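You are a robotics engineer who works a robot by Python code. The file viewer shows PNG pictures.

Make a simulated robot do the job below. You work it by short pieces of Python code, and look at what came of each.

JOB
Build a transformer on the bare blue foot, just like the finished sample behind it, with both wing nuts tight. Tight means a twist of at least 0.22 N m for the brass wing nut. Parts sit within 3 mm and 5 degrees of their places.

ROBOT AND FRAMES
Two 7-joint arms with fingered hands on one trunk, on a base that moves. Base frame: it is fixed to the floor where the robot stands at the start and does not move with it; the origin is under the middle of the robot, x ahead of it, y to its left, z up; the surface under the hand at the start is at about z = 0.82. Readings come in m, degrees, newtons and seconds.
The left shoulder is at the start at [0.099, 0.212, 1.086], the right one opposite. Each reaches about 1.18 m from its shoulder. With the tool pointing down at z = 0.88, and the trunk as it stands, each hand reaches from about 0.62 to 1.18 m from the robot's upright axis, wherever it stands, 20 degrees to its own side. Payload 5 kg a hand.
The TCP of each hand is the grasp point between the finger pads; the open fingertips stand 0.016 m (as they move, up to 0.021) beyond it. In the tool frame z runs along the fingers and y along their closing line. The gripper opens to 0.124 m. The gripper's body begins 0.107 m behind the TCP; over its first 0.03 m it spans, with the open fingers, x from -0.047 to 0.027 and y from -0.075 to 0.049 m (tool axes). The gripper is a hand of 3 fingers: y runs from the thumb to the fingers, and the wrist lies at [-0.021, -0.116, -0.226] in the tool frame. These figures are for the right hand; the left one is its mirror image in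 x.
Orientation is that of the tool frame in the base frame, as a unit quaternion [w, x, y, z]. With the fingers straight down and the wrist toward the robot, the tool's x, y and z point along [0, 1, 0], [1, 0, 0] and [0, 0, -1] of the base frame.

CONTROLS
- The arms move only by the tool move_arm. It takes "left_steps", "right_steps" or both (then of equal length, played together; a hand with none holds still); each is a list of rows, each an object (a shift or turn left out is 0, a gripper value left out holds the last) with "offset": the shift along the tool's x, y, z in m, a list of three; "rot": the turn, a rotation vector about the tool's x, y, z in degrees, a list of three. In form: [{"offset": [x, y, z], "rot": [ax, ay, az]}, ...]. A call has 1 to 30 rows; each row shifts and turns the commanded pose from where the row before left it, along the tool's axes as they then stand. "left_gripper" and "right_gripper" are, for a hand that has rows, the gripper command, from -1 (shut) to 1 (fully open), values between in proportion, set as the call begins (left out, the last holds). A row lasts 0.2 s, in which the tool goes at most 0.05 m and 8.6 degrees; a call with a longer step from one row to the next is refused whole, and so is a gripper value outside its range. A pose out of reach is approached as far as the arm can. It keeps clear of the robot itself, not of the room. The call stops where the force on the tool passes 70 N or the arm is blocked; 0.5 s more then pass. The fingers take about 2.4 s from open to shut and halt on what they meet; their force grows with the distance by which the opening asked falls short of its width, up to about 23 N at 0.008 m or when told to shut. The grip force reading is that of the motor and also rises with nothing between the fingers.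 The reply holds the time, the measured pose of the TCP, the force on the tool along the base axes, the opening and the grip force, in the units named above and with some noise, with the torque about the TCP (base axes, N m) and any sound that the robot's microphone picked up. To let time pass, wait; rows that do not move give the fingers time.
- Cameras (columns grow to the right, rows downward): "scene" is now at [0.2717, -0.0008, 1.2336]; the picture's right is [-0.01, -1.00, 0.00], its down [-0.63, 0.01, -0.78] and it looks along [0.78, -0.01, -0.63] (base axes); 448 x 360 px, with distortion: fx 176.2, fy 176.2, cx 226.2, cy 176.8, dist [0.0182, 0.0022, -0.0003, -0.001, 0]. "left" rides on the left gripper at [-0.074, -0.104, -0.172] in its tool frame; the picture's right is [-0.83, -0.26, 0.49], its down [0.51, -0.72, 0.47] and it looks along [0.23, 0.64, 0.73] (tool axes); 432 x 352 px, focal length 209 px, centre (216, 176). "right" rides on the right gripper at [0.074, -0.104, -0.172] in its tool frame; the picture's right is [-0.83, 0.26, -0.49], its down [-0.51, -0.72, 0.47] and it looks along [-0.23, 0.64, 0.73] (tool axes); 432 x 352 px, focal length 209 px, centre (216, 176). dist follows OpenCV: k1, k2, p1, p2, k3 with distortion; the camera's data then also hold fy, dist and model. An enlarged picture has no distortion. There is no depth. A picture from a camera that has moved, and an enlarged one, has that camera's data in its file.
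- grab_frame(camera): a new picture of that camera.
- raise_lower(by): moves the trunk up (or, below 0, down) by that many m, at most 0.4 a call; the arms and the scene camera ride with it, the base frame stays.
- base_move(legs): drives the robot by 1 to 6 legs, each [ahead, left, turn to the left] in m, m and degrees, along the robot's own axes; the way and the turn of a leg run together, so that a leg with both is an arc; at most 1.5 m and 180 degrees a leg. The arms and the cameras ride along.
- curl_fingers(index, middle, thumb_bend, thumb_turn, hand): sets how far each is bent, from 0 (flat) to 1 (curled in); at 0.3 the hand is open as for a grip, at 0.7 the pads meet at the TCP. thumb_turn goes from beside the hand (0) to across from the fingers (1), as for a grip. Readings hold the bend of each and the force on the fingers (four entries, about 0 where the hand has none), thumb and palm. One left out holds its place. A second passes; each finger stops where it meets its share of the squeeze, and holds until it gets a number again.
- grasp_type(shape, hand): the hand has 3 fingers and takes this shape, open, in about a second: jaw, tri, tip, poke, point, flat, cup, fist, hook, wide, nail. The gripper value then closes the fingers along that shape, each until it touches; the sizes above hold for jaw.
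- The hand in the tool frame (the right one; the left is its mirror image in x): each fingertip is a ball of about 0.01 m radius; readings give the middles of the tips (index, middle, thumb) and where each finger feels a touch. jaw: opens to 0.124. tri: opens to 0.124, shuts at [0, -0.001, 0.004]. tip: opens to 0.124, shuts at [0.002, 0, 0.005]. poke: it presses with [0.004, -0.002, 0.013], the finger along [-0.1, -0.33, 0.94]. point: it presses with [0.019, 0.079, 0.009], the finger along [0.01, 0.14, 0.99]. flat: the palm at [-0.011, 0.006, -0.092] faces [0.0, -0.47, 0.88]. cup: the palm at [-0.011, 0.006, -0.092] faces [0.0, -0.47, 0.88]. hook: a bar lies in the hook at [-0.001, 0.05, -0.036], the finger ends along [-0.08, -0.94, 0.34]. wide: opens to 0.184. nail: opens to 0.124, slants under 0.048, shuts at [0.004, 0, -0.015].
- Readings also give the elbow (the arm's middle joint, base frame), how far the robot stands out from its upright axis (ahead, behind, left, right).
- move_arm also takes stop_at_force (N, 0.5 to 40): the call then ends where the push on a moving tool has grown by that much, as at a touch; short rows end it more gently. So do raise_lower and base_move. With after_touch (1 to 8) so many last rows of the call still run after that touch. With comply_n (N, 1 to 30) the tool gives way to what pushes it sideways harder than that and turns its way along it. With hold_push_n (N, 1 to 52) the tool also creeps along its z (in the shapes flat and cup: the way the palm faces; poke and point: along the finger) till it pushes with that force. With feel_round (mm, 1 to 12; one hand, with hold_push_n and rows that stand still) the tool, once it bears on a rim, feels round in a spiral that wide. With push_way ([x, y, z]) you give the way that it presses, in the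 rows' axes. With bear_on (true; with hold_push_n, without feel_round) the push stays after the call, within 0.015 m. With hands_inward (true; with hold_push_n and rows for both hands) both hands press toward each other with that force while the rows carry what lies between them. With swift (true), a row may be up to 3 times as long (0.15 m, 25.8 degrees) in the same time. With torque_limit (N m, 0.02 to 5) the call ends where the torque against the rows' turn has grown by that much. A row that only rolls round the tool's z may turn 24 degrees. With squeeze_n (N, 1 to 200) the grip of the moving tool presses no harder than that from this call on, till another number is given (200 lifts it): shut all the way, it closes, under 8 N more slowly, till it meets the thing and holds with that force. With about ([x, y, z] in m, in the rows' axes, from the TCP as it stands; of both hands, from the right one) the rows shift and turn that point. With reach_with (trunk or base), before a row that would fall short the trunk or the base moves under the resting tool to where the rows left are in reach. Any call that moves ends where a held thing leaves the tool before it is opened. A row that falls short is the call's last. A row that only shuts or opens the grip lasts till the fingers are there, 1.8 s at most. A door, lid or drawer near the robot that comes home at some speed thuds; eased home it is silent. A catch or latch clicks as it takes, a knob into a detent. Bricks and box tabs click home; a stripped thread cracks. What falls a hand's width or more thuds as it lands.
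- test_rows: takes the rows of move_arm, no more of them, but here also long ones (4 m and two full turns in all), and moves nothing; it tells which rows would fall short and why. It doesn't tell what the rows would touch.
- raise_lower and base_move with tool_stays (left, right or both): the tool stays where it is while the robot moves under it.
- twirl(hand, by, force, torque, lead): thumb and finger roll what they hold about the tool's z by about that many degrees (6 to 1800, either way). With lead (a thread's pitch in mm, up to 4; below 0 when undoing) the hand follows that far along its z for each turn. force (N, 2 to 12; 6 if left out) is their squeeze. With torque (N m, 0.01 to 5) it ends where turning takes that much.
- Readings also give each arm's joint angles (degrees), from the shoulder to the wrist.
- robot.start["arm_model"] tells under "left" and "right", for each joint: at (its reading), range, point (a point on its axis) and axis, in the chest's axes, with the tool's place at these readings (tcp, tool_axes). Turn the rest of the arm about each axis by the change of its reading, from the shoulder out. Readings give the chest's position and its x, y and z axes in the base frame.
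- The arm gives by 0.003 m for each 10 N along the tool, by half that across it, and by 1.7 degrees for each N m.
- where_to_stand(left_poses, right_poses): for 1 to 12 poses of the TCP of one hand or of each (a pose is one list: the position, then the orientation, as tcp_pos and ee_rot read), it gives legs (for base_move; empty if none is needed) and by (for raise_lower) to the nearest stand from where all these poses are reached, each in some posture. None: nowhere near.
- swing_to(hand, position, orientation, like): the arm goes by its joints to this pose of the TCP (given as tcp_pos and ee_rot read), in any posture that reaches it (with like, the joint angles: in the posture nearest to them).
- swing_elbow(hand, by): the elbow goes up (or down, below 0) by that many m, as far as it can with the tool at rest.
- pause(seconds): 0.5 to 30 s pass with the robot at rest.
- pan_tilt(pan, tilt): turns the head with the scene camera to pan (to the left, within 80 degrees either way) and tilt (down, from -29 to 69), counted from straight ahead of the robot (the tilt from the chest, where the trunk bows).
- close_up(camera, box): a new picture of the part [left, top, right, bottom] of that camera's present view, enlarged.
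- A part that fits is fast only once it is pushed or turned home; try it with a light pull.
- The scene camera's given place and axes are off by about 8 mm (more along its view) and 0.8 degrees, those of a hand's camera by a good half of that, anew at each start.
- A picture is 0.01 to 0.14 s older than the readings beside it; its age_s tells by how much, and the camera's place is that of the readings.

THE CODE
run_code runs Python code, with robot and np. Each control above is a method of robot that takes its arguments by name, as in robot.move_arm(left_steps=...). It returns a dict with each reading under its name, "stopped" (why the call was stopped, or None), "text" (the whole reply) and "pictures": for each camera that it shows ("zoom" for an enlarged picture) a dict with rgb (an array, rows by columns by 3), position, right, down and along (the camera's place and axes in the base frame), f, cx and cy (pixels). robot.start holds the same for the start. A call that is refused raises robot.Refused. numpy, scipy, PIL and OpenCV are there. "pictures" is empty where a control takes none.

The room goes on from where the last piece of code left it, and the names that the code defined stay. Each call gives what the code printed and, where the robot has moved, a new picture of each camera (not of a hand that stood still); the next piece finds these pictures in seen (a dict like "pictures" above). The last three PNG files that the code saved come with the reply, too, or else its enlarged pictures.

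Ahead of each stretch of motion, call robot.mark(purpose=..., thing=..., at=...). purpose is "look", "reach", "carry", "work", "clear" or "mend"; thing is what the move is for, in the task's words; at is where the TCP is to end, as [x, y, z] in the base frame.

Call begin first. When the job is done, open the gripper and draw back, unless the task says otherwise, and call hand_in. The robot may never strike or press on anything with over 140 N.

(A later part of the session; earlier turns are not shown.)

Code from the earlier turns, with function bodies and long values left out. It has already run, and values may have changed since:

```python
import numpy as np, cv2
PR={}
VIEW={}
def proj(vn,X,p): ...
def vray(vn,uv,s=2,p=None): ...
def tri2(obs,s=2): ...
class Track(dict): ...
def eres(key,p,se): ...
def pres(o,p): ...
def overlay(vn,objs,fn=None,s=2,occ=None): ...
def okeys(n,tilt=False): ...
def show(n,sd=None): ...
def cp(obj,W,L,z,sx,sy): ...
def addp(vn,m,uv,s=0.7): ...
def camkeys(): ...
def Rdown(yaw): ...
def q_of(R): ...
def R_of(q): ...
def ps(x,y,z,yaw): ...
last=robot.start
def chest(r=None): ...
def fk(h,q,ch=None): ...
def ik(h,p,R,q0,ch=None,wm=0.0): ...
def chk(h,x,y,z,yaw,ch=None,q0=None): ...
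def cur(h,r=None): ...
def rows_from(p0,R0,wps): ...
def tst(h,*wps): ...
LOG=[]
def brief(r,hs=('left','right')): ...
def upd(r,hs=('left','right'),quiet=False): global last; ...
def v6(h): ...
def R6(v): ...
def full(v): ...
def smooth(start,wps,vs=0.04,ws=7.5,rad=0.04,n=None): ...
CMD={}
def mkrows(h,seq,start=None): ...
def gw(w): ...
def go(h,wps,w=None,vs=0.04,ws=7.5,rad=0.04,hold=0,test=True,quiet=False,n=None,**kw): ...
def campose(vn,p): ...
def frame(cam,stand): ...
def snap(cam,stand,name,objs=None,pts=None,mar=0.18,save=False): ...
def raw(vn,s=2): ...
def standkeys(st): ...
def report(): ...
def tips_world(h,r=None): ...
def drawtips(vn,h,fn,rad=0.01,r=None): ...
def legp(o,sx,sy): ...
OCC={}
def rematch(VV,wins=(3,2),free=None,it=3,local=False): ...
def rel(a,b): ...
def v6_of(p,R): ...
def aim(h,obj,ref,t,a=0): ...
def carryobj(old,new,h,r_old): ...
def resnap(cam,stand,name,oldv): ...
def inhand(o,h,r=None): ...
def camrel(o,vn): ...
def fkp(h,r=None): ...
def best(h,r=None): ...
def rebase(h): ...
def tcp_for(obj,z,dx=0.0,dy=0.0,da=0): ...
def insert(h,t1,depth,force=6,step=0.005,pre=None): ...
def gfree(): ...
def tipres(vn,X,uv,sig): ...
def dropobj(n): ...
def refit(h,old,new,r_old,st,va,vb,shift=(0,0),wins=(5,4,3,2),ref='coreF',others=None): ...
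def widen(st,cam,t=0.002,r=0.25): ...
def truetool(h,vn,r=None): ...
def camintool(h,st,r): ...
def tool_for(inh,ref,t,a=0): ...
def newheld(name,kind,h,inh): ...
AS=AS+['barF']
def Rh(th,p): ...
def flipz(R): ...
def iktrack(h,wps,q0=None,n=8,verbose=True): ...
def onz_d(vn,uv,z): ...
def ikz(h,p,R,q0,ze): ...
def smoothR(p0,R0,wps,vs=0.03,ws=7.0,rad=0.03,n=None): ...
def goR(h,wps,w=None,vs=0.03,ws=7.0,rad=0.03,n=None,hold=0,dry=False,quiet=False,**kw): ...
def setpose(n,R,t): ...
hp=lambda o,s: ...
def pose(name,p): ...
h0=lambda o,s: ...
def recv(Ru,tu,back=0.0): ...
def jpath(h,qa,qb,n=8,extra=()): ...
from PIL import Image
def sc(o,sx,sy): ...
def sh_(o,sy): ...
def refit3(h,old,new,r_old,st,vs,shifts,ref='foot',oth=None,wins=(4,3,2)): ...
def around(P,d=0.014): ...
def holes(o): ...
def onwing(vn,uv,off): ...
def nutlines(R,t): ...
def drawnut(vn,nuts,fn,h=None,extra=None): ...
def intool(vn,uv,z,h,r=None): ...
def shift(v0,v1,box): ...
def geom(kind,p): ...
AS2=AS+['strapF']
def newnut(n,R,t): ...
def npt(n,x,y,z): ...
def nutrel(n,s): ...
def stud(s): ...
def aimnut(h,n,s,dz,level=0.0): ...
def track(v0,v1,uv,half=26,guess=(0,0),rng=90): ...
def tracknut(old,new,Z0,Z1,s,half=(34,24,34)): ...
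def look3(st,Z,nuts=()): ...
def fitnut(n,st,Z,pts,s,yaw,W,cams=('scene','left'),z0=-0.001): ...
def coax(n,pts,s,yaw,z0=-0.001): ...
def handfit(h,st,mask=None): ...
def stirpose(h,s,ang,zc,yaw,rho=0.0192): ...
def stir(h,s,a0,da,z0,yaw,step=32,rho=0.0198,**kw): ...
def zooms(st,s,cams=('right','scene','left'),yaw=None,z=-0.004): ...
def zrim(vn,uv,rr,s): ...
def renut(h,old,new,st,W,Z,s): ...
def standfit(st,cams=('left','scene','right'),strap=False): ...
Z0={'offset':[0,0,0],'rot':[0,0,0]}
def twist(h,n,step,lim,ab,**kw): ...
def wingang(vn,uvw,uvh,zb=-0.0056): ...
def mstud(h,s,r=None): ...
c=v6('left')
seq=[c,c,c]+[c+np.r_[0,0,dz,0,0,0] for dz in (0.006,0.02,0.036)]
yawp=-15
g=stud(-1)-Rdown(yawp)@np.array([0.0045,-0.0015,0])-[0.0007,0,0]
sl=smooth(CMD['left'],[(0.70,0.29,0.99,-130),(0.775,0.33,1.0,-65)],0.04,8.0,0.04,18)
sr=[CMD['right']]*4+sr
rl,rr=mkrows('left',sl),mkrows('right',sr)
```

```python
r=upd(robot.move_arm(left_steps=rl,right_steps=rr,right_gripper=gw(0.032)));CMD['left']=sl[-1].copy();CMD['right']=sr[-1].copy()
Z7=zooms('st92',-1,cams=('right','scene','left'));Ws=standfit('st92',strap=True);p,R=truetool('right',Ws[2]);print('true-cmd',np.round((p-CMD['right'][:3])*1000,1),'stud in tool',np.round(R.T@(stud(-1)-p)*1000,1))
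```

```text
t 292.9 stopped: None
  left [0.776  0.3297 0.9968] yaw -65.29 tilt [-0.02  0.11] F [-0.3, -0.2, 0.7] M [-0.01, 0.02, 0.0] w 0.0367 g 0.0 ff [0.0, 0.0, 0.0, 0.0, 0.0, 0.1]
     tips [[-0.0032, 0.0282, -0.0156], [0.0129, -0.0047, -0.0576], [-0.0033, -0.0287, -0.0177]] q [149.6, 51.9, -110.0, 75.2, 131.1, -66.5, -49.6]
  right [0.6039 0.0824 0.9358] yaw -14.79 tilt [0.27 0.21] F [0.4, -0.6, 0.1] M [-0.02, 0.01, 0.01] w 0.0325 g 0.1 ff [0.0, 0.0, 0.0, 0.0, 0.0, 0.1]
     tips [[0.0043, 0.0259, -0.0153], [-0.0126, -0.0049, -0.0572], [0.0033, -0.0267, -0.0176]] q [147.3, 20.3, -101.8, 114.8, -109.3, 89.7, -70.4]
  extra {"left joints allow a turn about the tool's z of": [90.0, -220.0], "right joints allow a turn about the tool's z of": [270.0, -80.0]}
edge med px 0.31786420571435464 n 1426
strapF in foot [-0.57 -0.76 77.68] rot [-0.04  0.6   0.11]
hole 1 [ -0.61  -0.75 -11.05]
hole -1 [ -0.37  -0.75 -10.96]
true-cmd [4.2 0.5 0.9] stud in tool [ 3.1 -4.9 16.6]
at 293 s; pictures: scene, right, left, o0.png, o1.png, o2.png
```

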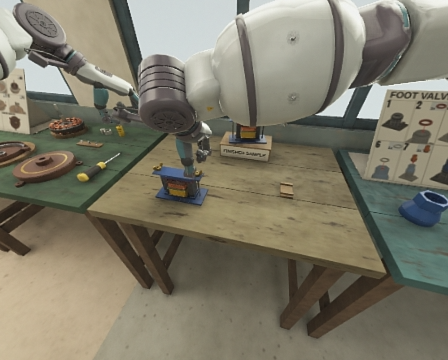

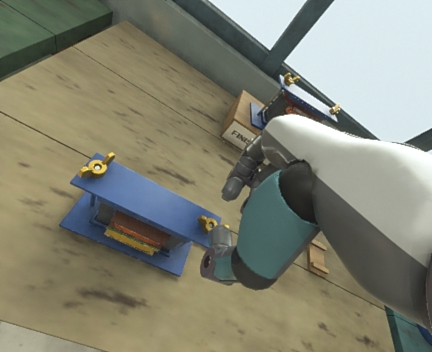

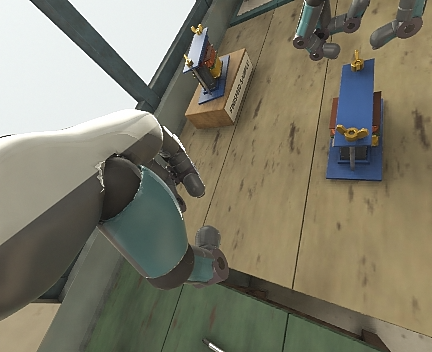

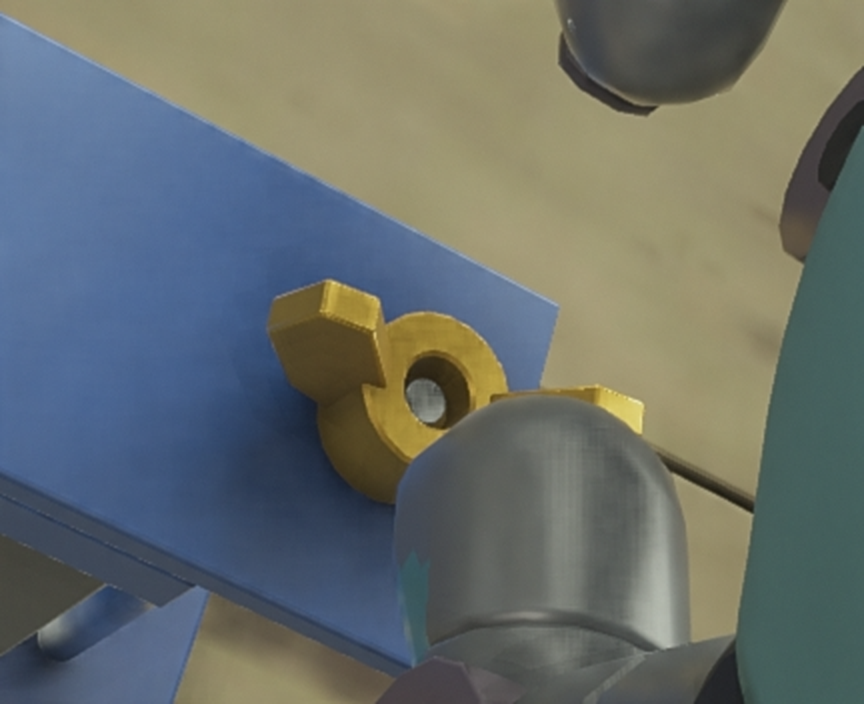

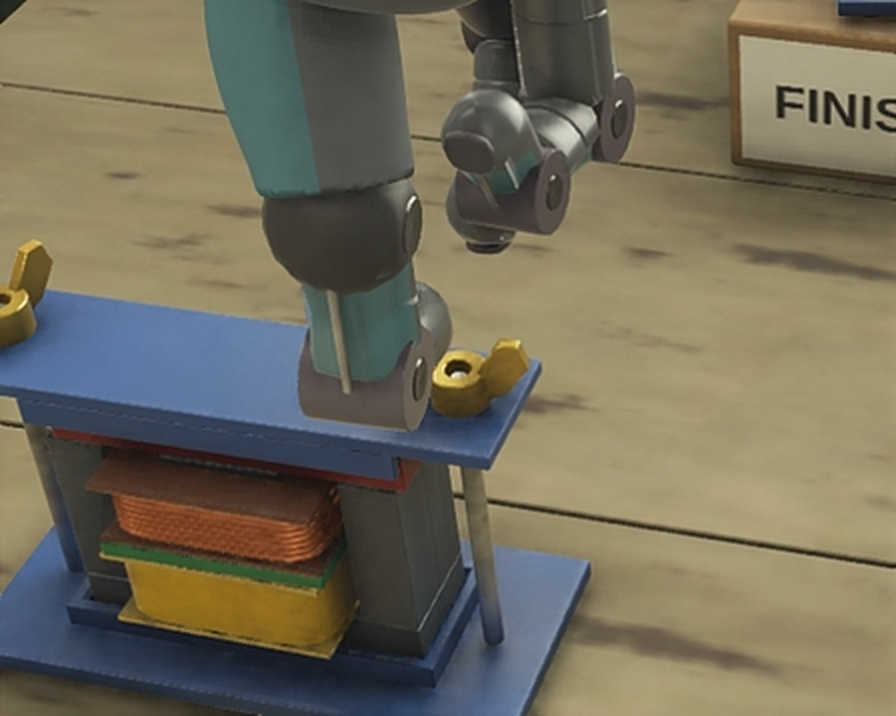

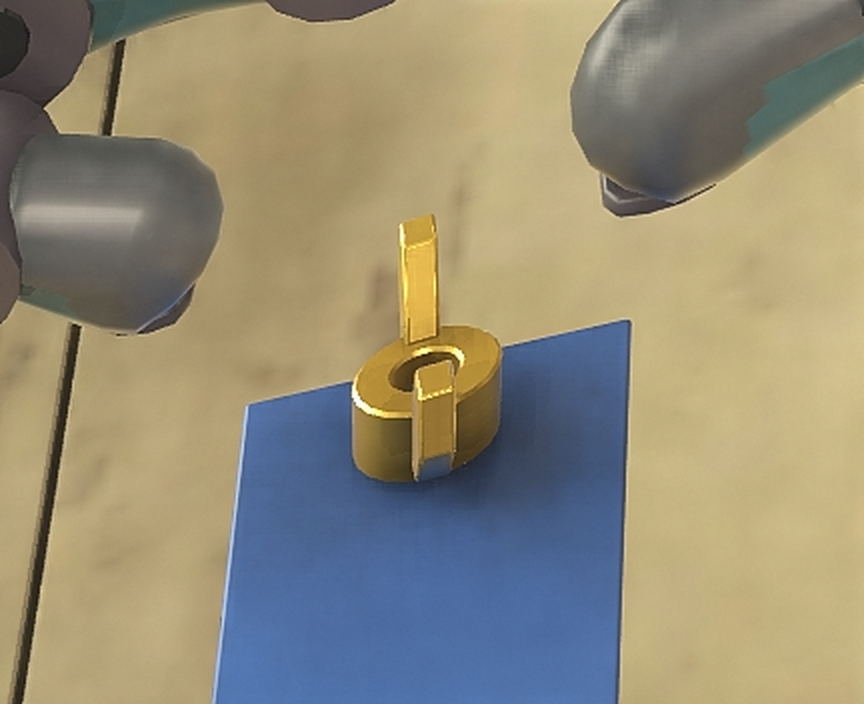

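```python
for n in AS[1:]: rel(n,'foot')
zb=[snap(k,'st92','b',objs=['barF','coreF'],mar=0.12) for k in ('scene','right','left')]
for v in zb: OCC[v]=AS2
for i,v in enumerate(zb): overlay(v,AS2,f'o{i}')
```

```text
coreF in foot [-0.13  0.51  7.35] rot [ 0.    0.   -0.23]
yelF in foot [-0.98  1.2  22.77] rot [ 0.    0.   -0.45]
greenF in foot [-0.07  0.48 45.65] rot [0.   0.   0.92]
copF in foot [ 0.21  0.4  49.7 ] rot [0.   0.   0.37]
barF in foot [ 0.68  0.86 70.21] rot [0.   0.   0.09]
at 293 s; pictures: o0.png, o1.png, o2.png
```

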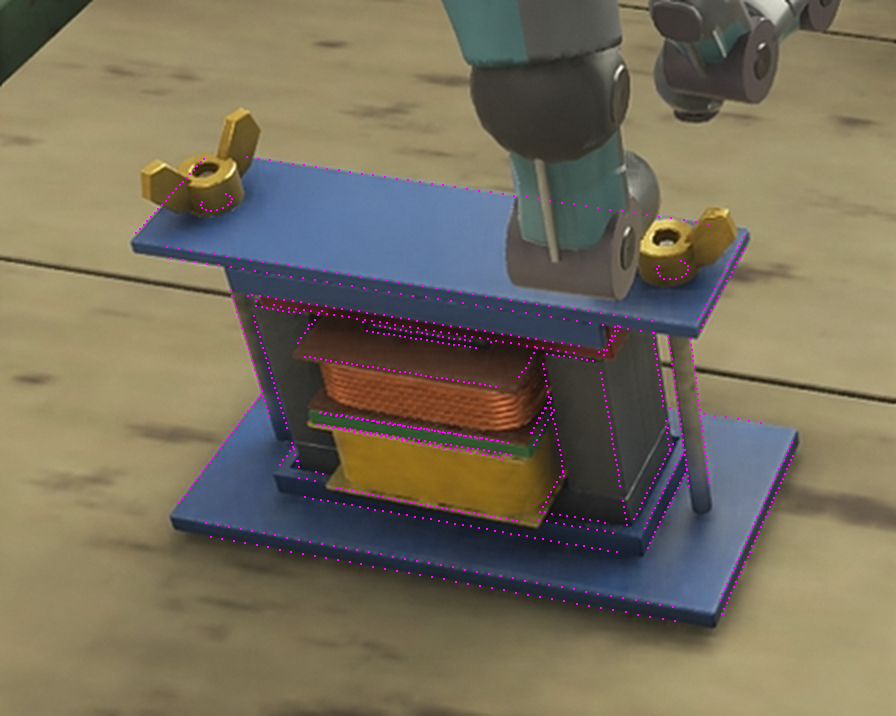

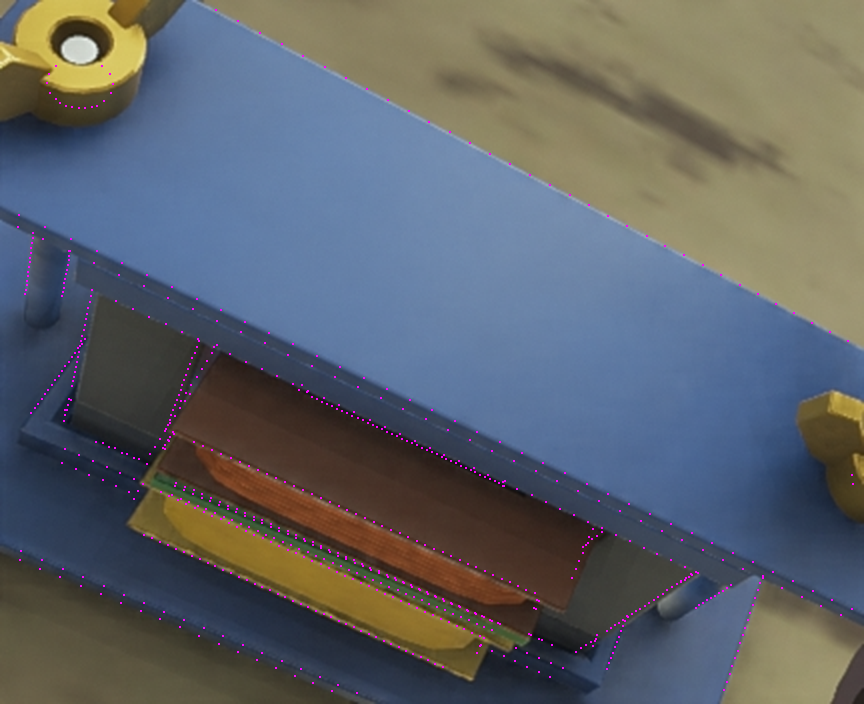

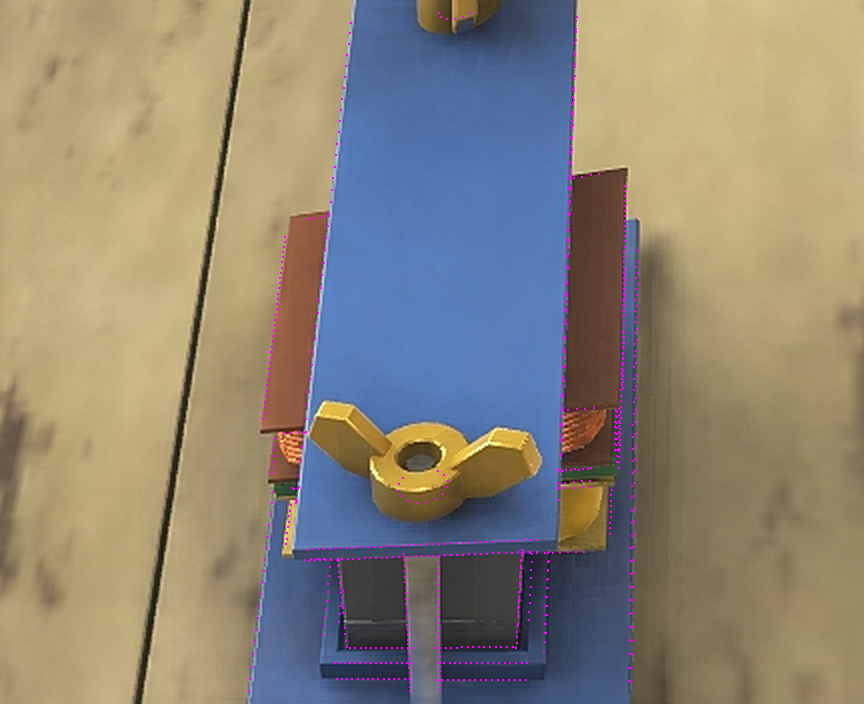

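```python
Rf,tf=pose('foot',PR)
e1=snap('scene','st92','e1',pts=around(tf+Rf@np.array([-0.016,-0.048,0.072]),0.012),mar=0)
e2=snap('scene','st92','e2',pts=around(tf+Rf@np.array([-0.016,0.048,0.072]),0.012),mar=0)
for v in (e1,e2): OCC[v]=AS2
VIEW[zb[0]]['masks']=[[(505,0),(660,0),(660,210),(740,205),(700,290),(505,295)],[(135,105),(265,105),(245,220),(140,215)]]
VV={v:AS2 for v in zb+[e1,e2]}
import io,contextlib
fr=standkeys('st92')+sum([okeys(n) for n in AS[1:]],[])+okeys('strapF',True)
print(okeys('barF'))
old={k:PR[k] for k in fr}
with contextlib.redirect_stdout(io.StringIO()): rematch(VV,(7,6,5,4,3,2),free=fr,local=True)
for n in AS2[1:]: rel(n,'foot')
overlay(e1,AS2,'o0');overlay(e2,AS2,'o1');raw(e1)
```

```text
['barF.x', 'barF.y', 'barF.z', 'barF.a']
coreF in foot [-0.3  -0.49  7.21] rot [0. 0. 0.]
yelF in foot [-0.51 -0.14 21.46] rot [ 0.    0.   -0.74]
greenF in foot [-0.37  0.39 45.89] rot [0.   0.   0.96]
copF in foot [ 0.12 -0.27 48.94] rot [ 0.    0.   -0.46]
barF in foot [-16.48  -8.57  89.44] rot [0.   0.   0.35]
strapF in foot [-0.77 -1.32 77.95] rot [-0.39  0.39 -0.18]
at 293 s; pictures: o0.png, o1.png, st92_s_e1.png
```

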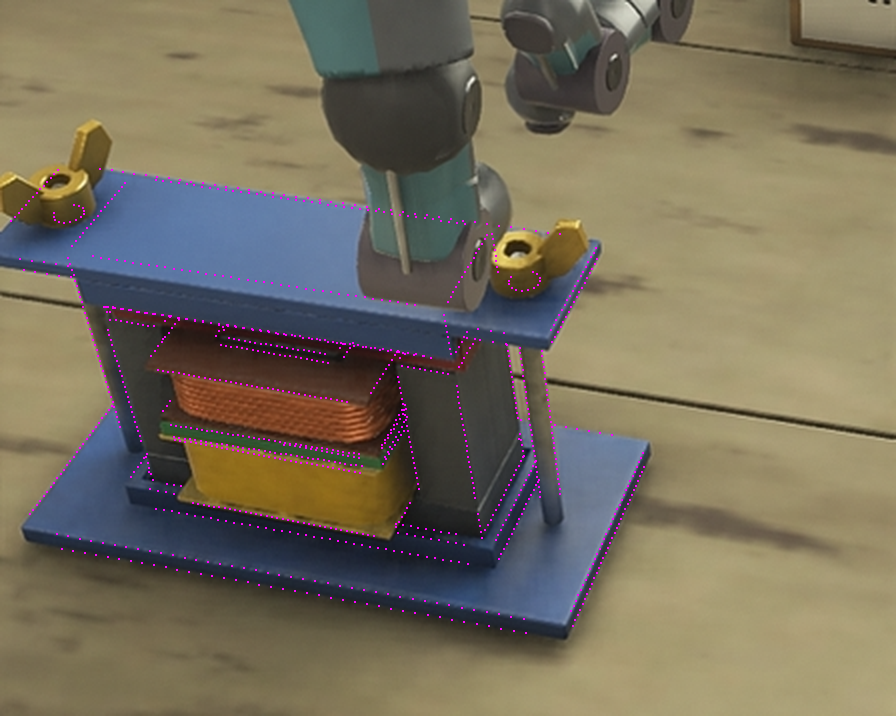

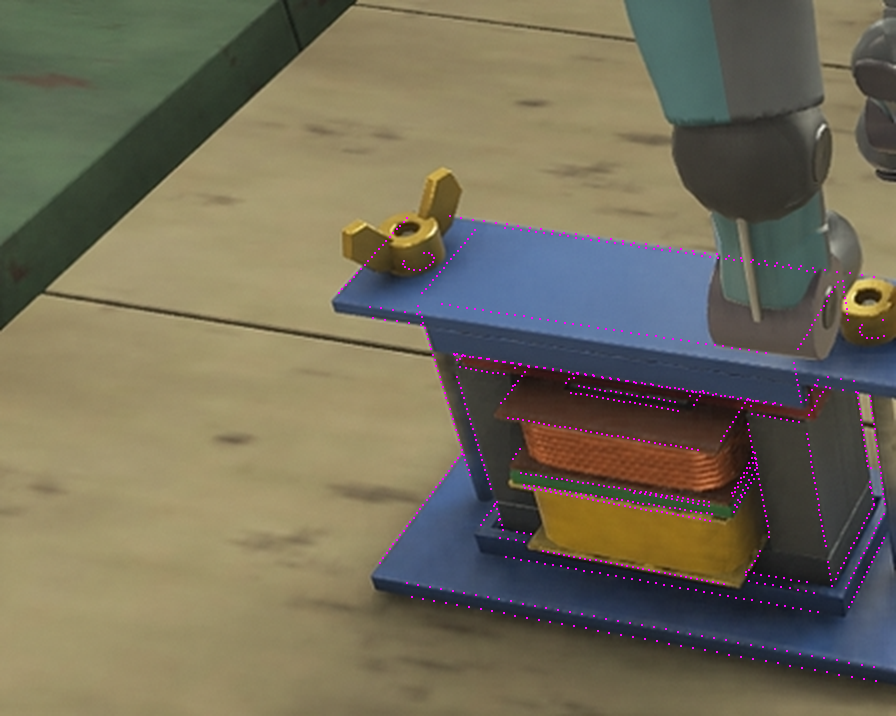

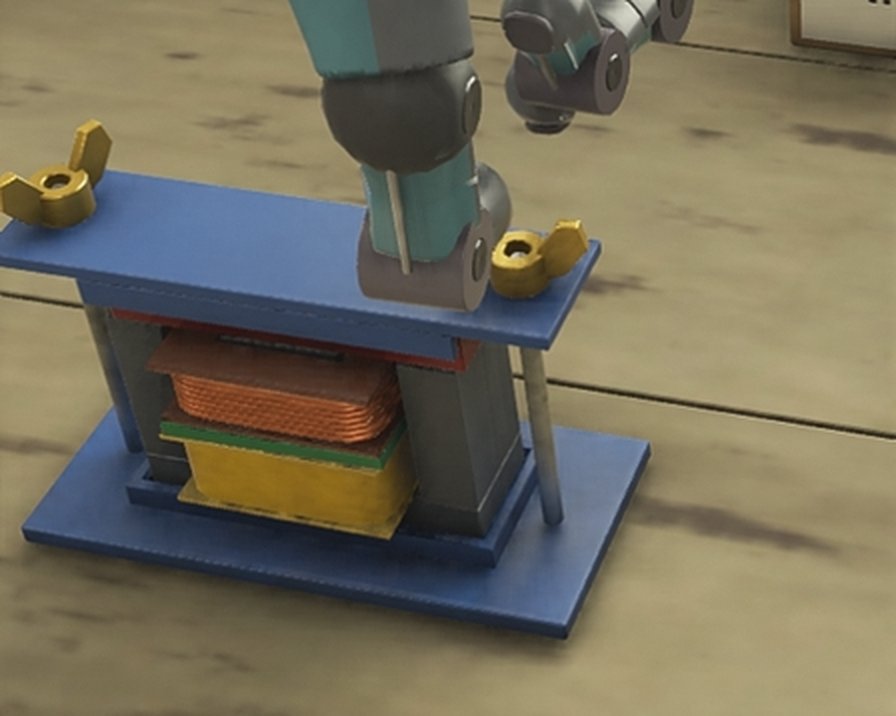

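```python
for k in okeys('barF'): PR[k]=old[k]
for n in ('yelF','copF','greenF','coreF'): PR[n+'.z']=old[n+'.z']
im=Image.fromarray(VIEW[e1]['pic']['rgb'])
im.crop((200,155,260,205)).resize((900,750),Image.BICUBIC).save('o0.png');im.crop((35,130,95,180)).resize((900,750),Image.BICUBIC).save('o1.png')
def infoot(vn,uv,x):
    o,d=vray(vn,uv);o=Rf.T@(o-tf);d=Rf.T@d;return np.round((o+d*(x-o[0])/d[0])*1000,2)
for uv in [(466,371),(113,317),(457,371),(110,318)]: print(uv,infoot(e1,uv,-0.0158))
```

```text
(466, 371) [-15.8  -51.28  71.08]
(113, 317) [-15.8   44.98  70.23]
(457, 371) [-15.8  -48.84  70.59]
(110, 318) [-15.8   45.95  69.71]
at 293 s; pictures: o0.png, o1.png
```

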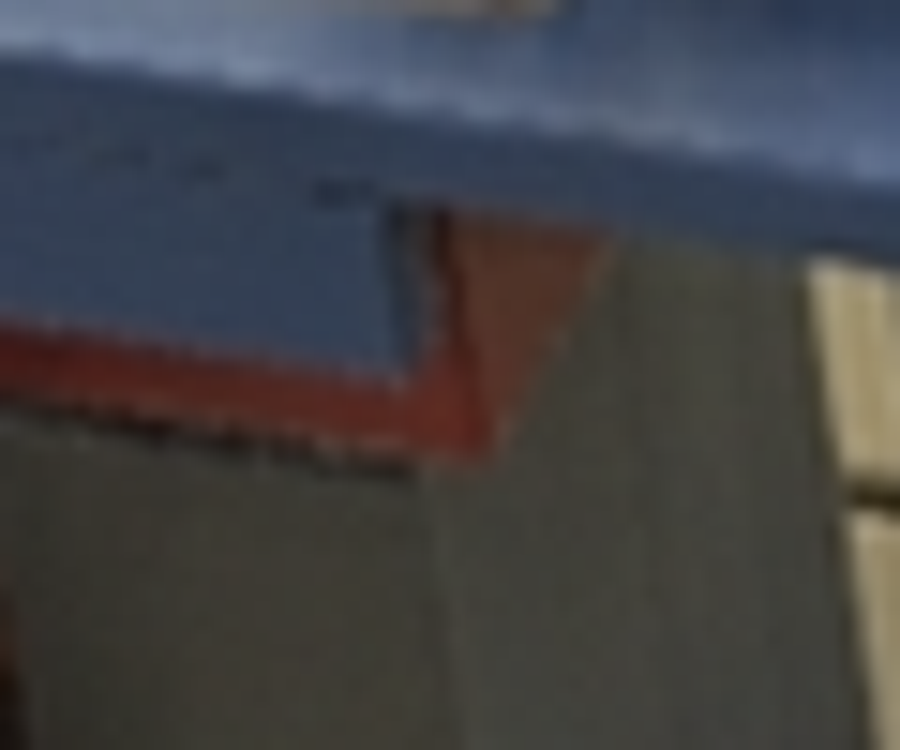

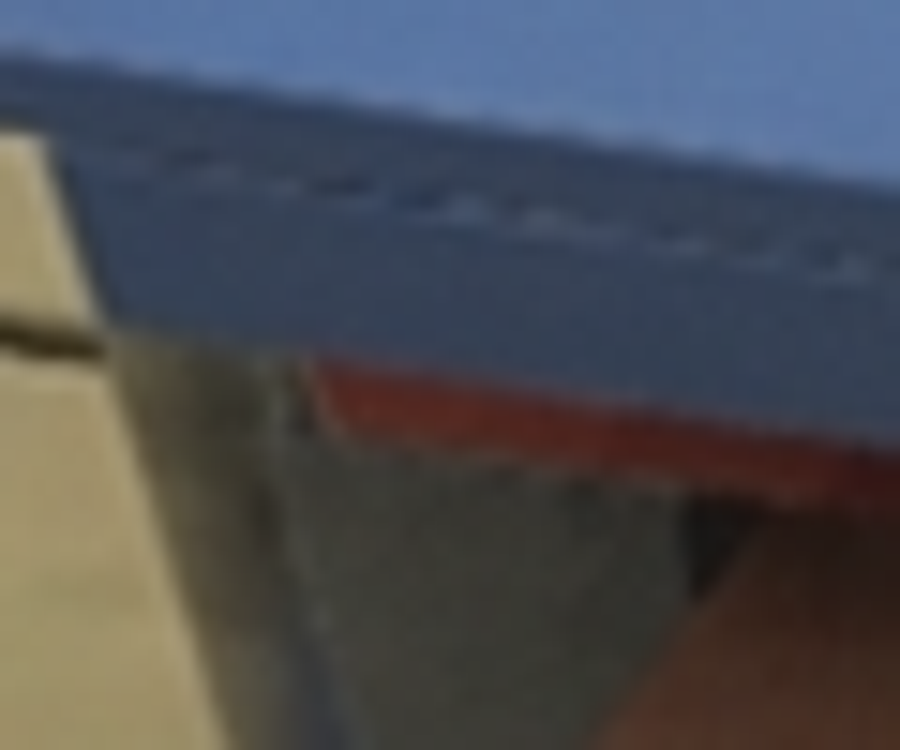

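```python
from scipy.ndimage import map_coordinates
def barends(vn,z=0.0722,x=-0.0156):
    ys=np.arange(-0.058,0.058,0.0001);X=tf+np.c_[0*ys+x,ys,0*ys+z]@Rf.T;uv=proj(vn,X,PR)
    im=VIEW[vn]['pic']['rgb'].astype(float);c=[map_coordinates(im[...,i],[uv[:,1]-0.5,uv[:,0]-0.5],order=1) for i in range(3)]
    red=(c[0]-c[1])/(c[0]+c[1]+1);lv=np.percentile(red,80);m=red>lv/2
    return round(ys[m].min()*1000,1),round(ys[m].max()*1000,1),round(lv,2)
for vn in VIEW:
    if vn.endswith('_s_w') or vn in ('st52_s_x','st92_s_b','st92_s_e1'): print(vn,barends(vn))
```

```text
st52_s_x (np.float64(-48.0), np.float64(48.2), np.float64(0.35))
st59_s_w (np.float64(-47.9), np.float64(48.2), np.float64(0.36))
st60_s_w (np.float64(-48.0), np.float64(48.1), np.float64(0.35))
st61_s_w (np.float64(-47.9), np.float64(48.2), np.float64(0.36))
st62_s_w (np.float64(-48.0), np.float64(48.2), np.float64(0.35))
st64_s_w (np.float64(-47.9), np.float64(48.1), np.float64(0.35))
st67_s_w (np.float64(-48.0), np.float64(19.7), np.float64(0.33))
st68_s_w (np.float64(-48.1), np.float64(20.4), np.float64(0.34))
st74_s_w (np.float64(-48.1), np.float64(48.1), np.float64(0.38))
st75_s_w (np.float64(-48.0), np.float64(48.1), np.float64(0.38))
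st76_s_w (np.float64(-48.1), np.float64(48.1), np.float64(0.38))
st78_s_w (np.float64(-48.0), np.float64(48.3), np.float64(0.38))
st79_s_w (np.float64(-48.1), np.float64(48.0), np.float64(0.38))
st80_s_w (np.float64(-48.1), np.float64(48.1), np.float64(0.38))
st81_s_w (np.float64(-48.3), np.float64(47.7), np.float64(0.38))
st82_s_w (np.float64(-50.3), np.float64(46.0), np.float64(0.36))
st83_s_w (np.float64(-51.3), np.float64(44.8), np.float64(0.37))
st84_s_w (np.float64(-51.3), np.float64(44.8), np.float64(0.37))
st85_s_w (np.float64(-51.3), np.float64(44.9), np.float64(0.37))
st86_s_w (np.float64(-51.3), np.float64(44.8), np.float64(0.37))
st88_s_w (np.float64(-51.4), np.float64(44.9), np.float64(0.36))
st90_s_w (np.float64(-51.5), np.float64(44.9), np.float64(0.36))
st92_s_w (np.float64(-51.4), np.float64(44.8), np.float64(0.35))
st92_s_b (np.float64(-51.4), np.float64(44.8), np.float64(0.35))
st92_s_e1 (np.float64(-51.4), np.float64(44.7), np.float64(0.36))
at 293 s; pictures: none, as the robot has not moved
```

```python
keep={k:PR[k] for k in okeys('strapF',True)}
for st,vs in (('st64',['st64_s_w','st64_l_w']),('st65',['st65_r_w']),('st67',['st67_s_w','st67_r_w']),('st68',['st68_s_w','st68_l_w','st68_r_w'])):
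    setpose('strapF',*pose('s52',PR))
    with contextlib.redirect_stdout(io.StringIO()): rematch({v:AS2 for v in vs},(10,8,6,4,3,2),free=okeys('strapF',True)+[k for k in standkeys(st)],local=True)
    print(st,end=' ');rel('strapF','foot')
overlay('st68_l_w',AS2,'o0');overlay('st68_r_w',AS2,'o1')
for k,v in keep.items(): PR[k]=v
```

```text
st64 strapF in foot [-0.42 -0.42 77.84] rot [ 0.04  0.67 -0.1 ]
st65 strapF in foot [-0.57 -0.56 78.72] rot [0.33 0.45 0.12]
st67 strapF in foot [-0.47 -0.54 78.23] rot [0.14 0.3  0.02]
st68 strapF in foot [-0.24 -0.52 78.29] rot [0.47 0.3  0.18]
at 293 s; pictures: o0.png, o1.png
```

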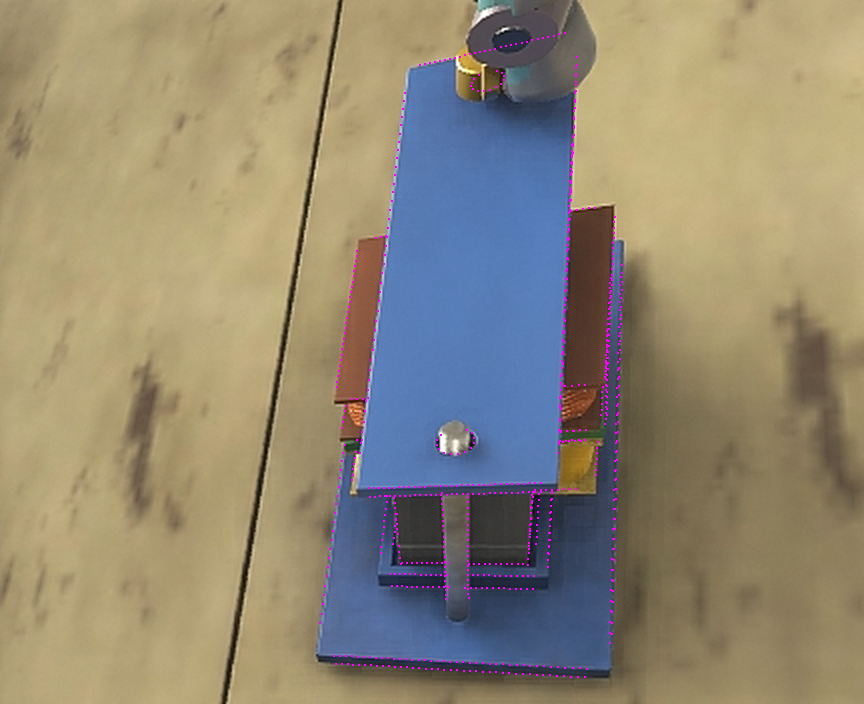

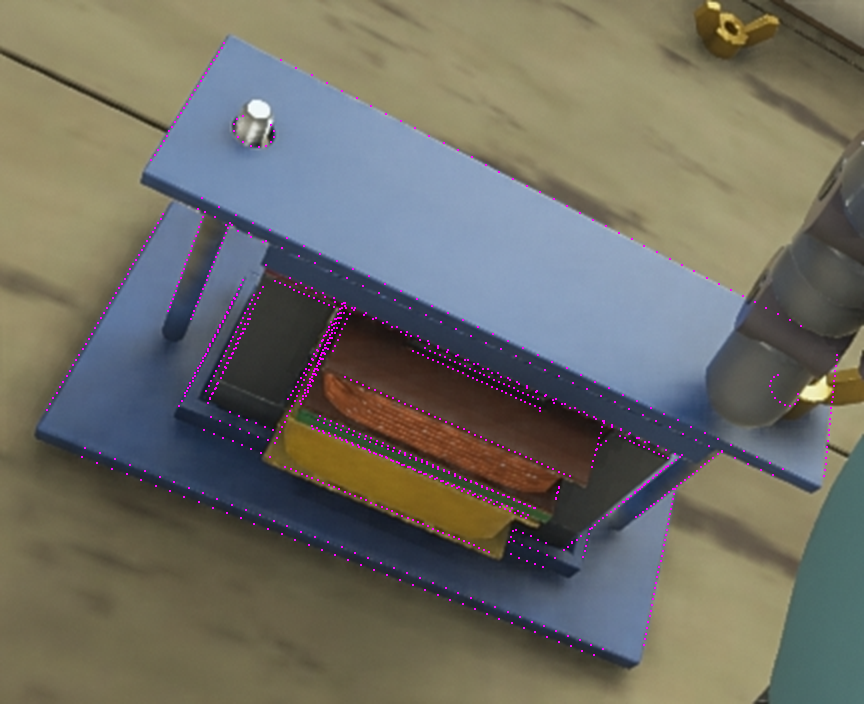

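```python
p,R=truetool('right','st92_r_w')
pts=around(p+R@np.array([0,0,-0.04]),0.055)
hs=snap('scene','st92','h',pts=pts,mar=0);hl=snap('left','st92','h',pts=pts,mar=0);hr_=snap('right','st92','h',pts=around(p+R@np.array([0,0,-0.02]),0.035),mar=0)
drawnut(hs,[],'o0','right');drawnut(hl,[],'o1','right');drawnut(hr_,[],'o2','right')
print(last['right_fingertips'],last['right_bend'])
```

```text
[[0.0043, 0.0259, -0.0153], [-0.0126, -0.0049, -0.0572], [0.0033, -0.0267, -0.0176]] [0.71, 0.93, 0.5, 1.0]
at 293 s; pictures: o0.png, o1.png, o2.png
```

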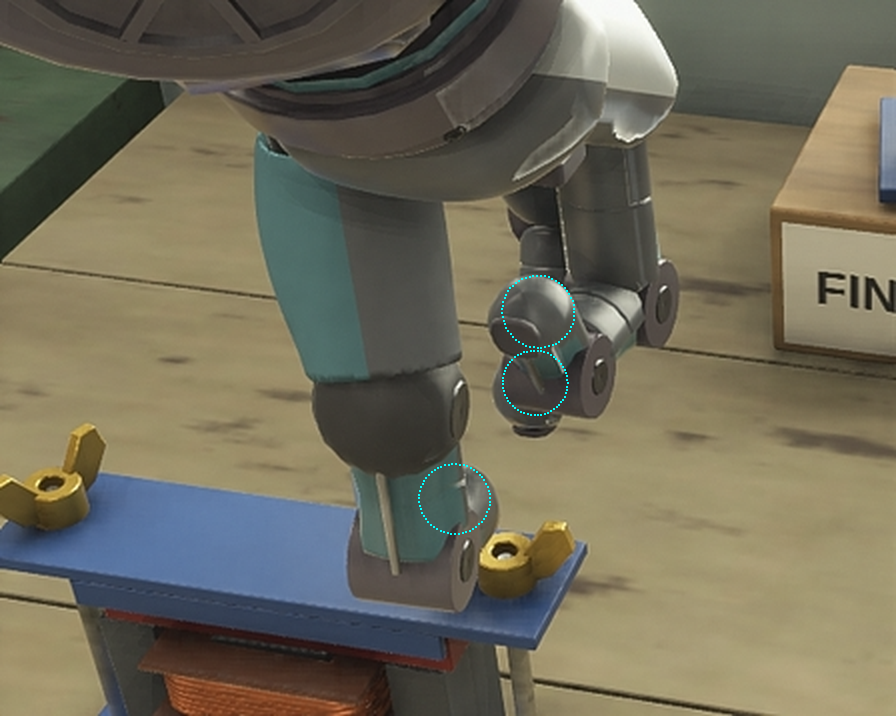

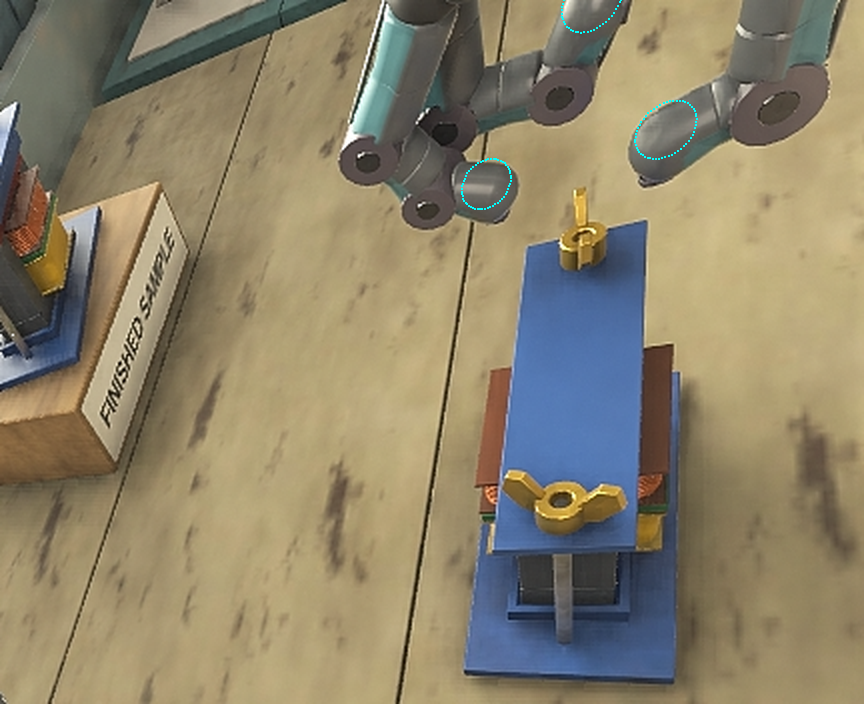

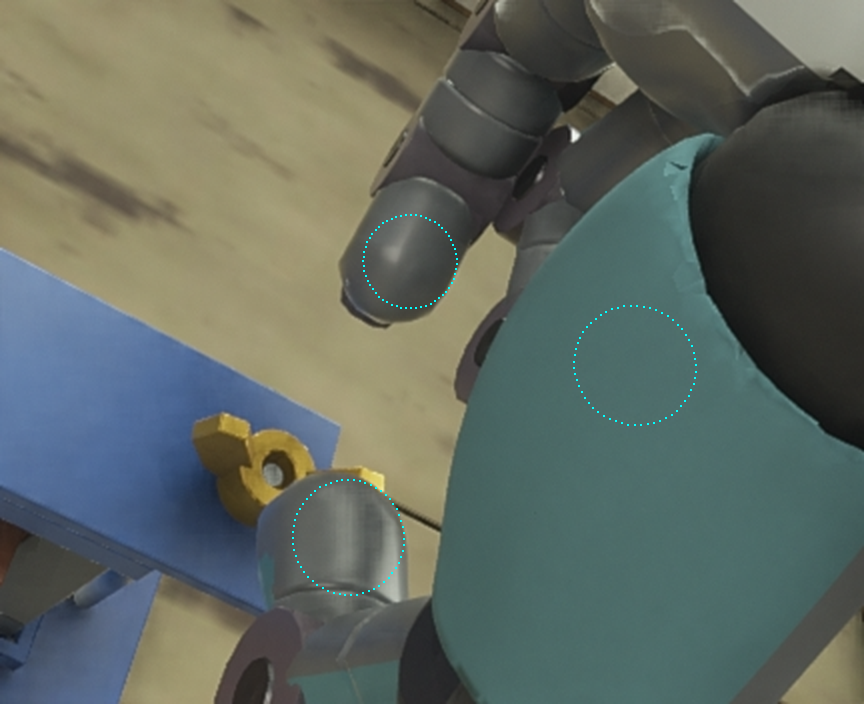

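```python
def T(P): return np.round(R.T@(P-p)*1000,1)
for nm,ul,ur in [('thumb IP',(778,105),(253,687)),('index DIP',(427,210),(398,148)),('mid DIP',(560,97),(489,342)),('mid PIP',(441,131),(531,180))]:
    P,e=tri2([(hl,ul),(hr_,ur)]);print(nm,'+x end',T(P),e)
def atx(vn,uv,x):
    o,d=vray(vn,uv);o=R.T@(o-p);d=R.T@d;return np.round((o+d*(x-o[0])/d[0])*1000,1)
def aty(vn,uv,y):
    o,d=vray(vn,uv);o=R.T@(o-p);d=R.T@d;return np.round((o+d*(y-o[1])/d[1])*1000,1)
print('index PIP',atx(hl,(367,161),0.017))
print('scene ends',aty(hs,(466,559),-0.054),aty(hs,(599,375),0.012),aty(hs,(664,303),0.044))
print('mid DIP rim',atx(hl,(560,126),-0.002),atx(hl,(529,100),-0.002),'thumb rim',atx(hl,(765,146),0.015),atx(hl,(731,125),0.015),atx(hl,(790,66),0.015),'index DIP rim',atx(hl,(424,230),0.016),atx(hl,(430,189),0.016))
```

```text
thumb IP +x end [ 12.7 -54.3 -23.9] [0.3, 0.3]
index DIP +x end [ 13.2  44.2 -18.5] [0.2, 0.2]
mid DIP +x end [ -2.8   2.6 -36.6] [0.1, 0.1]
mid PIP +x end [ -5.7  39.6 -34.8] [0.6, 0.6]
index PIP [ 17.   60.2 -46. ]
scene ends [-11.8 -54.  -24.8] [-19.  12. -31.] [-24.7  44.  -32.7]
mid DIP rim [ -2.    2.7 -27.1] [ -2.   11.5 -39.3] thumb rim [ 15.  -52.6 -13.2] [ 15.  -43.4 -23.1] [ 15.  -54.8 -36.7] index DIP rim [ 16.   45.5 -12.3] [ 16.   41.4 -28.3]
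at 293 s; pictures: none, as the robot has not moved
```

```python
def pinchpose(h,s,yaw,ab,w):
    "commanded pose that puts the stud tip at ab in the tool frame, from the camera's view of the present error"
    p,R=truetool(h,w);err=p-CMD[h][:3]
    return np.r_[stud(s)-Rdown(yaw)@np.array(ab)-err,yaw,0,0]
t1=pinchpose('right',-1,-38,[0.0045,-0.0015,-0.0105],'st92_r_w');print(t1,CMD['right'])
t1[0]+=0.001
robot.mark(purpose='mend',thing='wing nut',at=[float(x) for x in t1[:3]])
r=go('right',[t1+np.r_[0,0,0.016,0,0,0],t1],vs=0.008,ws=7,rad=0.006,stop_at_force=4)
Z8=zooms('st93',-1,cams=('right','scene','left'));Ws=standfit('st93');p,R=truetool('right',Ws[2]);print('true-cmd',np.round((p-CMD['right'][:3])*1000,1),'stud in tool',np.round(R.T@(stud(-1)-p)*1000,1),barends(Ws[1]))
```

```text
[  0.5959   0.0824   0.9067 -38.       0.       0.    ] [  0.6009   0.0825   0.934  -15.       0.       0.    ]
t 295.0 stopped: None
  right [0.6001 0.0832 0.9061] yaw -37.90 tilt [ 0.41 -0.05] F [-0.5, 0.7, -0.9] M [0.02, 0.01, -0.01] w 0.0325 g 0.0 ff [0.1, 0.1, 0.1, 0.1, 0.0, 0.0]
     tips [[0.0043, 0.0259, -0.0153], [-0.0126, -0.0049, -0.0572], [0.0033, -0.0267, -0.0176]] q [145.7, 14.2, -103.6, 109.9, -103.4, 100.3, -49.4]
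  extra {"right joints allow a turn about the tool's z of": [250.0, -100.0]}
  cmd-meas mm [-3.2 -0.8  0.6] [-0.1   0.05  0.41]
edge med px 0.33553768709625764 n 1417
true-cmd [ 3.8 -0.1 -1.1] stud in tool [  4.3  -2.5 -12.6] (np.float64(-51.4), np.float64(44.7), np.float64(0.33))
at 295 s; pictures: scene, right, o0.png, o1.png, o2.png
```

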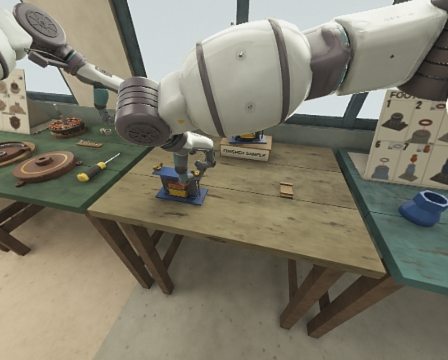

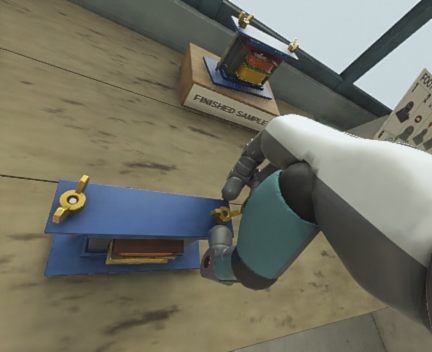

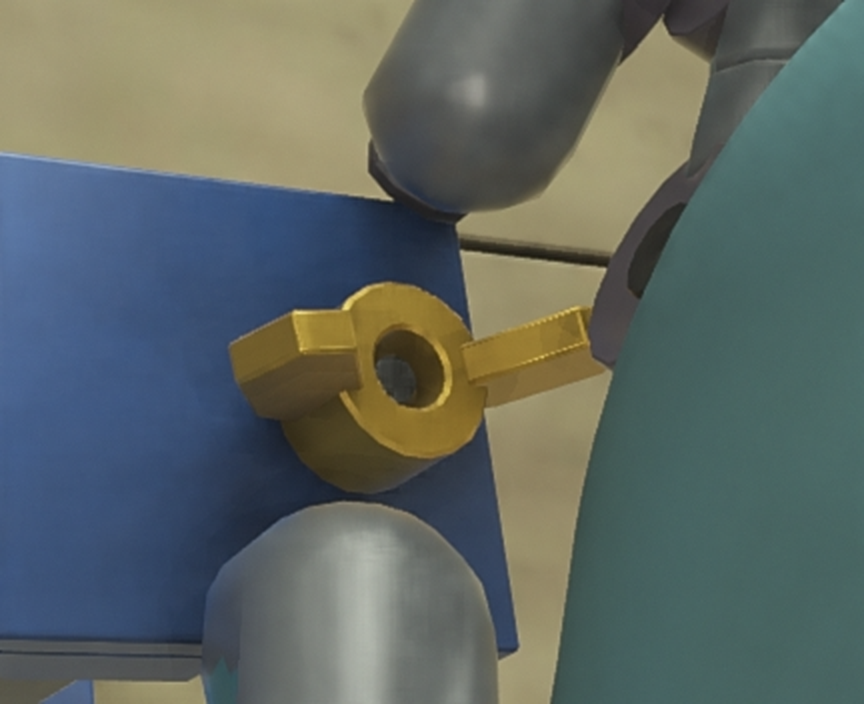

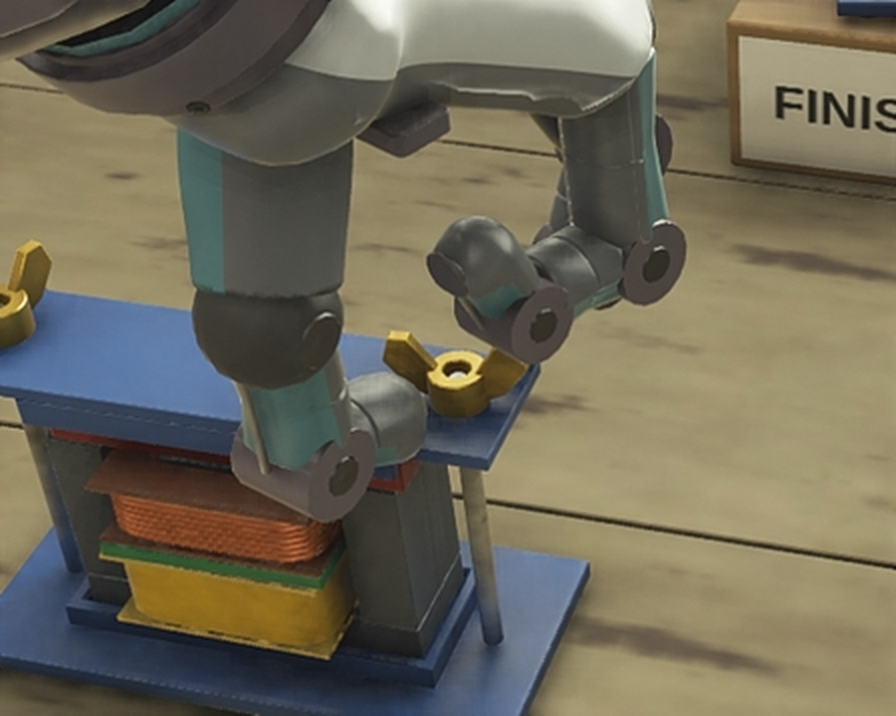

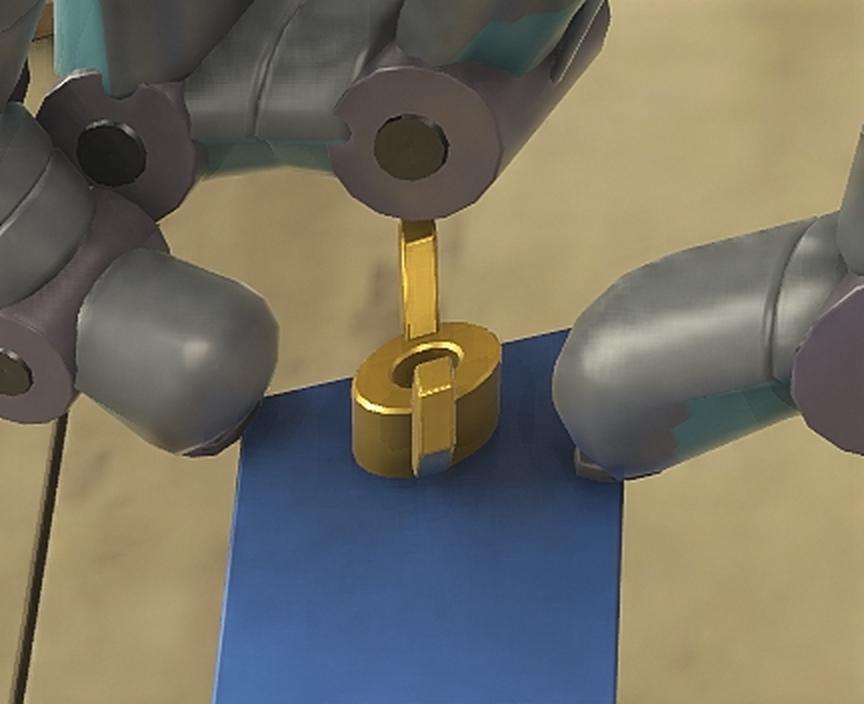

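```python
ABR=[0.0044,-0.002,-0.011]
rows=[{'offset':[0,-0.0006,-0.0015],'rot':[0,0,0]}]+[Z0]*6+[{'offset':[0,0,0],'rot':[0,0,-3]}]+[{'offset':[0,0,-0.00002],'rot':[0,0,-7]}]*13
print(robot.test_rows(right_steps=rows)['text'][:200])
r=upd(robot.move_arm(right_steps=rows,right_gripper=-1,squeeze_n=16,about=ABR),('right',))
Z8=zooms('st94',-1,cams=('right','scene','left'));Ws=standfit('st94',cams=('left','scene'),strap=True);print(barends(Ws[1]),mstud('right',-1))
```

```text
every row is in reach
right fingertips at the last pose, as now bent (base frame): [[0.61, 0.107, 0.924], [0.607, 0.073, 0.965], [0.581, 0.063, 0.925]]
t 299.6 stopped: None
  right [0.6041 0.0865 0.9104] yaw 56.07 tilt [0.57 0.3 ] F [-5.8, -3.1, 1.6] M [-0.04, 0.02, -0.1] w 0.0064 g 16.0 ff [11.1, 0.0, 0.0, 0.0, 16.8, 0.1]
     tips [[0.007, 0.0124, -0.0138], [-0.0131, -0.0026, -0.0708], [0.0056, -0.0166, -0.0155]] q [141.6, 33.2, -101.5, 113.2, -97.4, 48.4, -150.2]
  extra {'right_touch': [[0.0013, 0.0049, -0.0067], None, [0.0007, -0.0091, -0.0077]], "right joints allow a turn about the tool's z of": [350.0, -10.0]}
edge med px 0.2804851254133551 n 965
strapF in foot [-0.4  -0.99 77.78] rot [-0.2   0.38  0.14]
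hole 1 [ -0.5   -0.96 -11.12]
hole -1 [ -0.2   -0.96 -10.69]
(np.float64(-51.5), np.float64(44.7), np.float64(0.36)) -0.113
at 300 s; pictures: scene, right, o0.png, o1.png, o2.png
```

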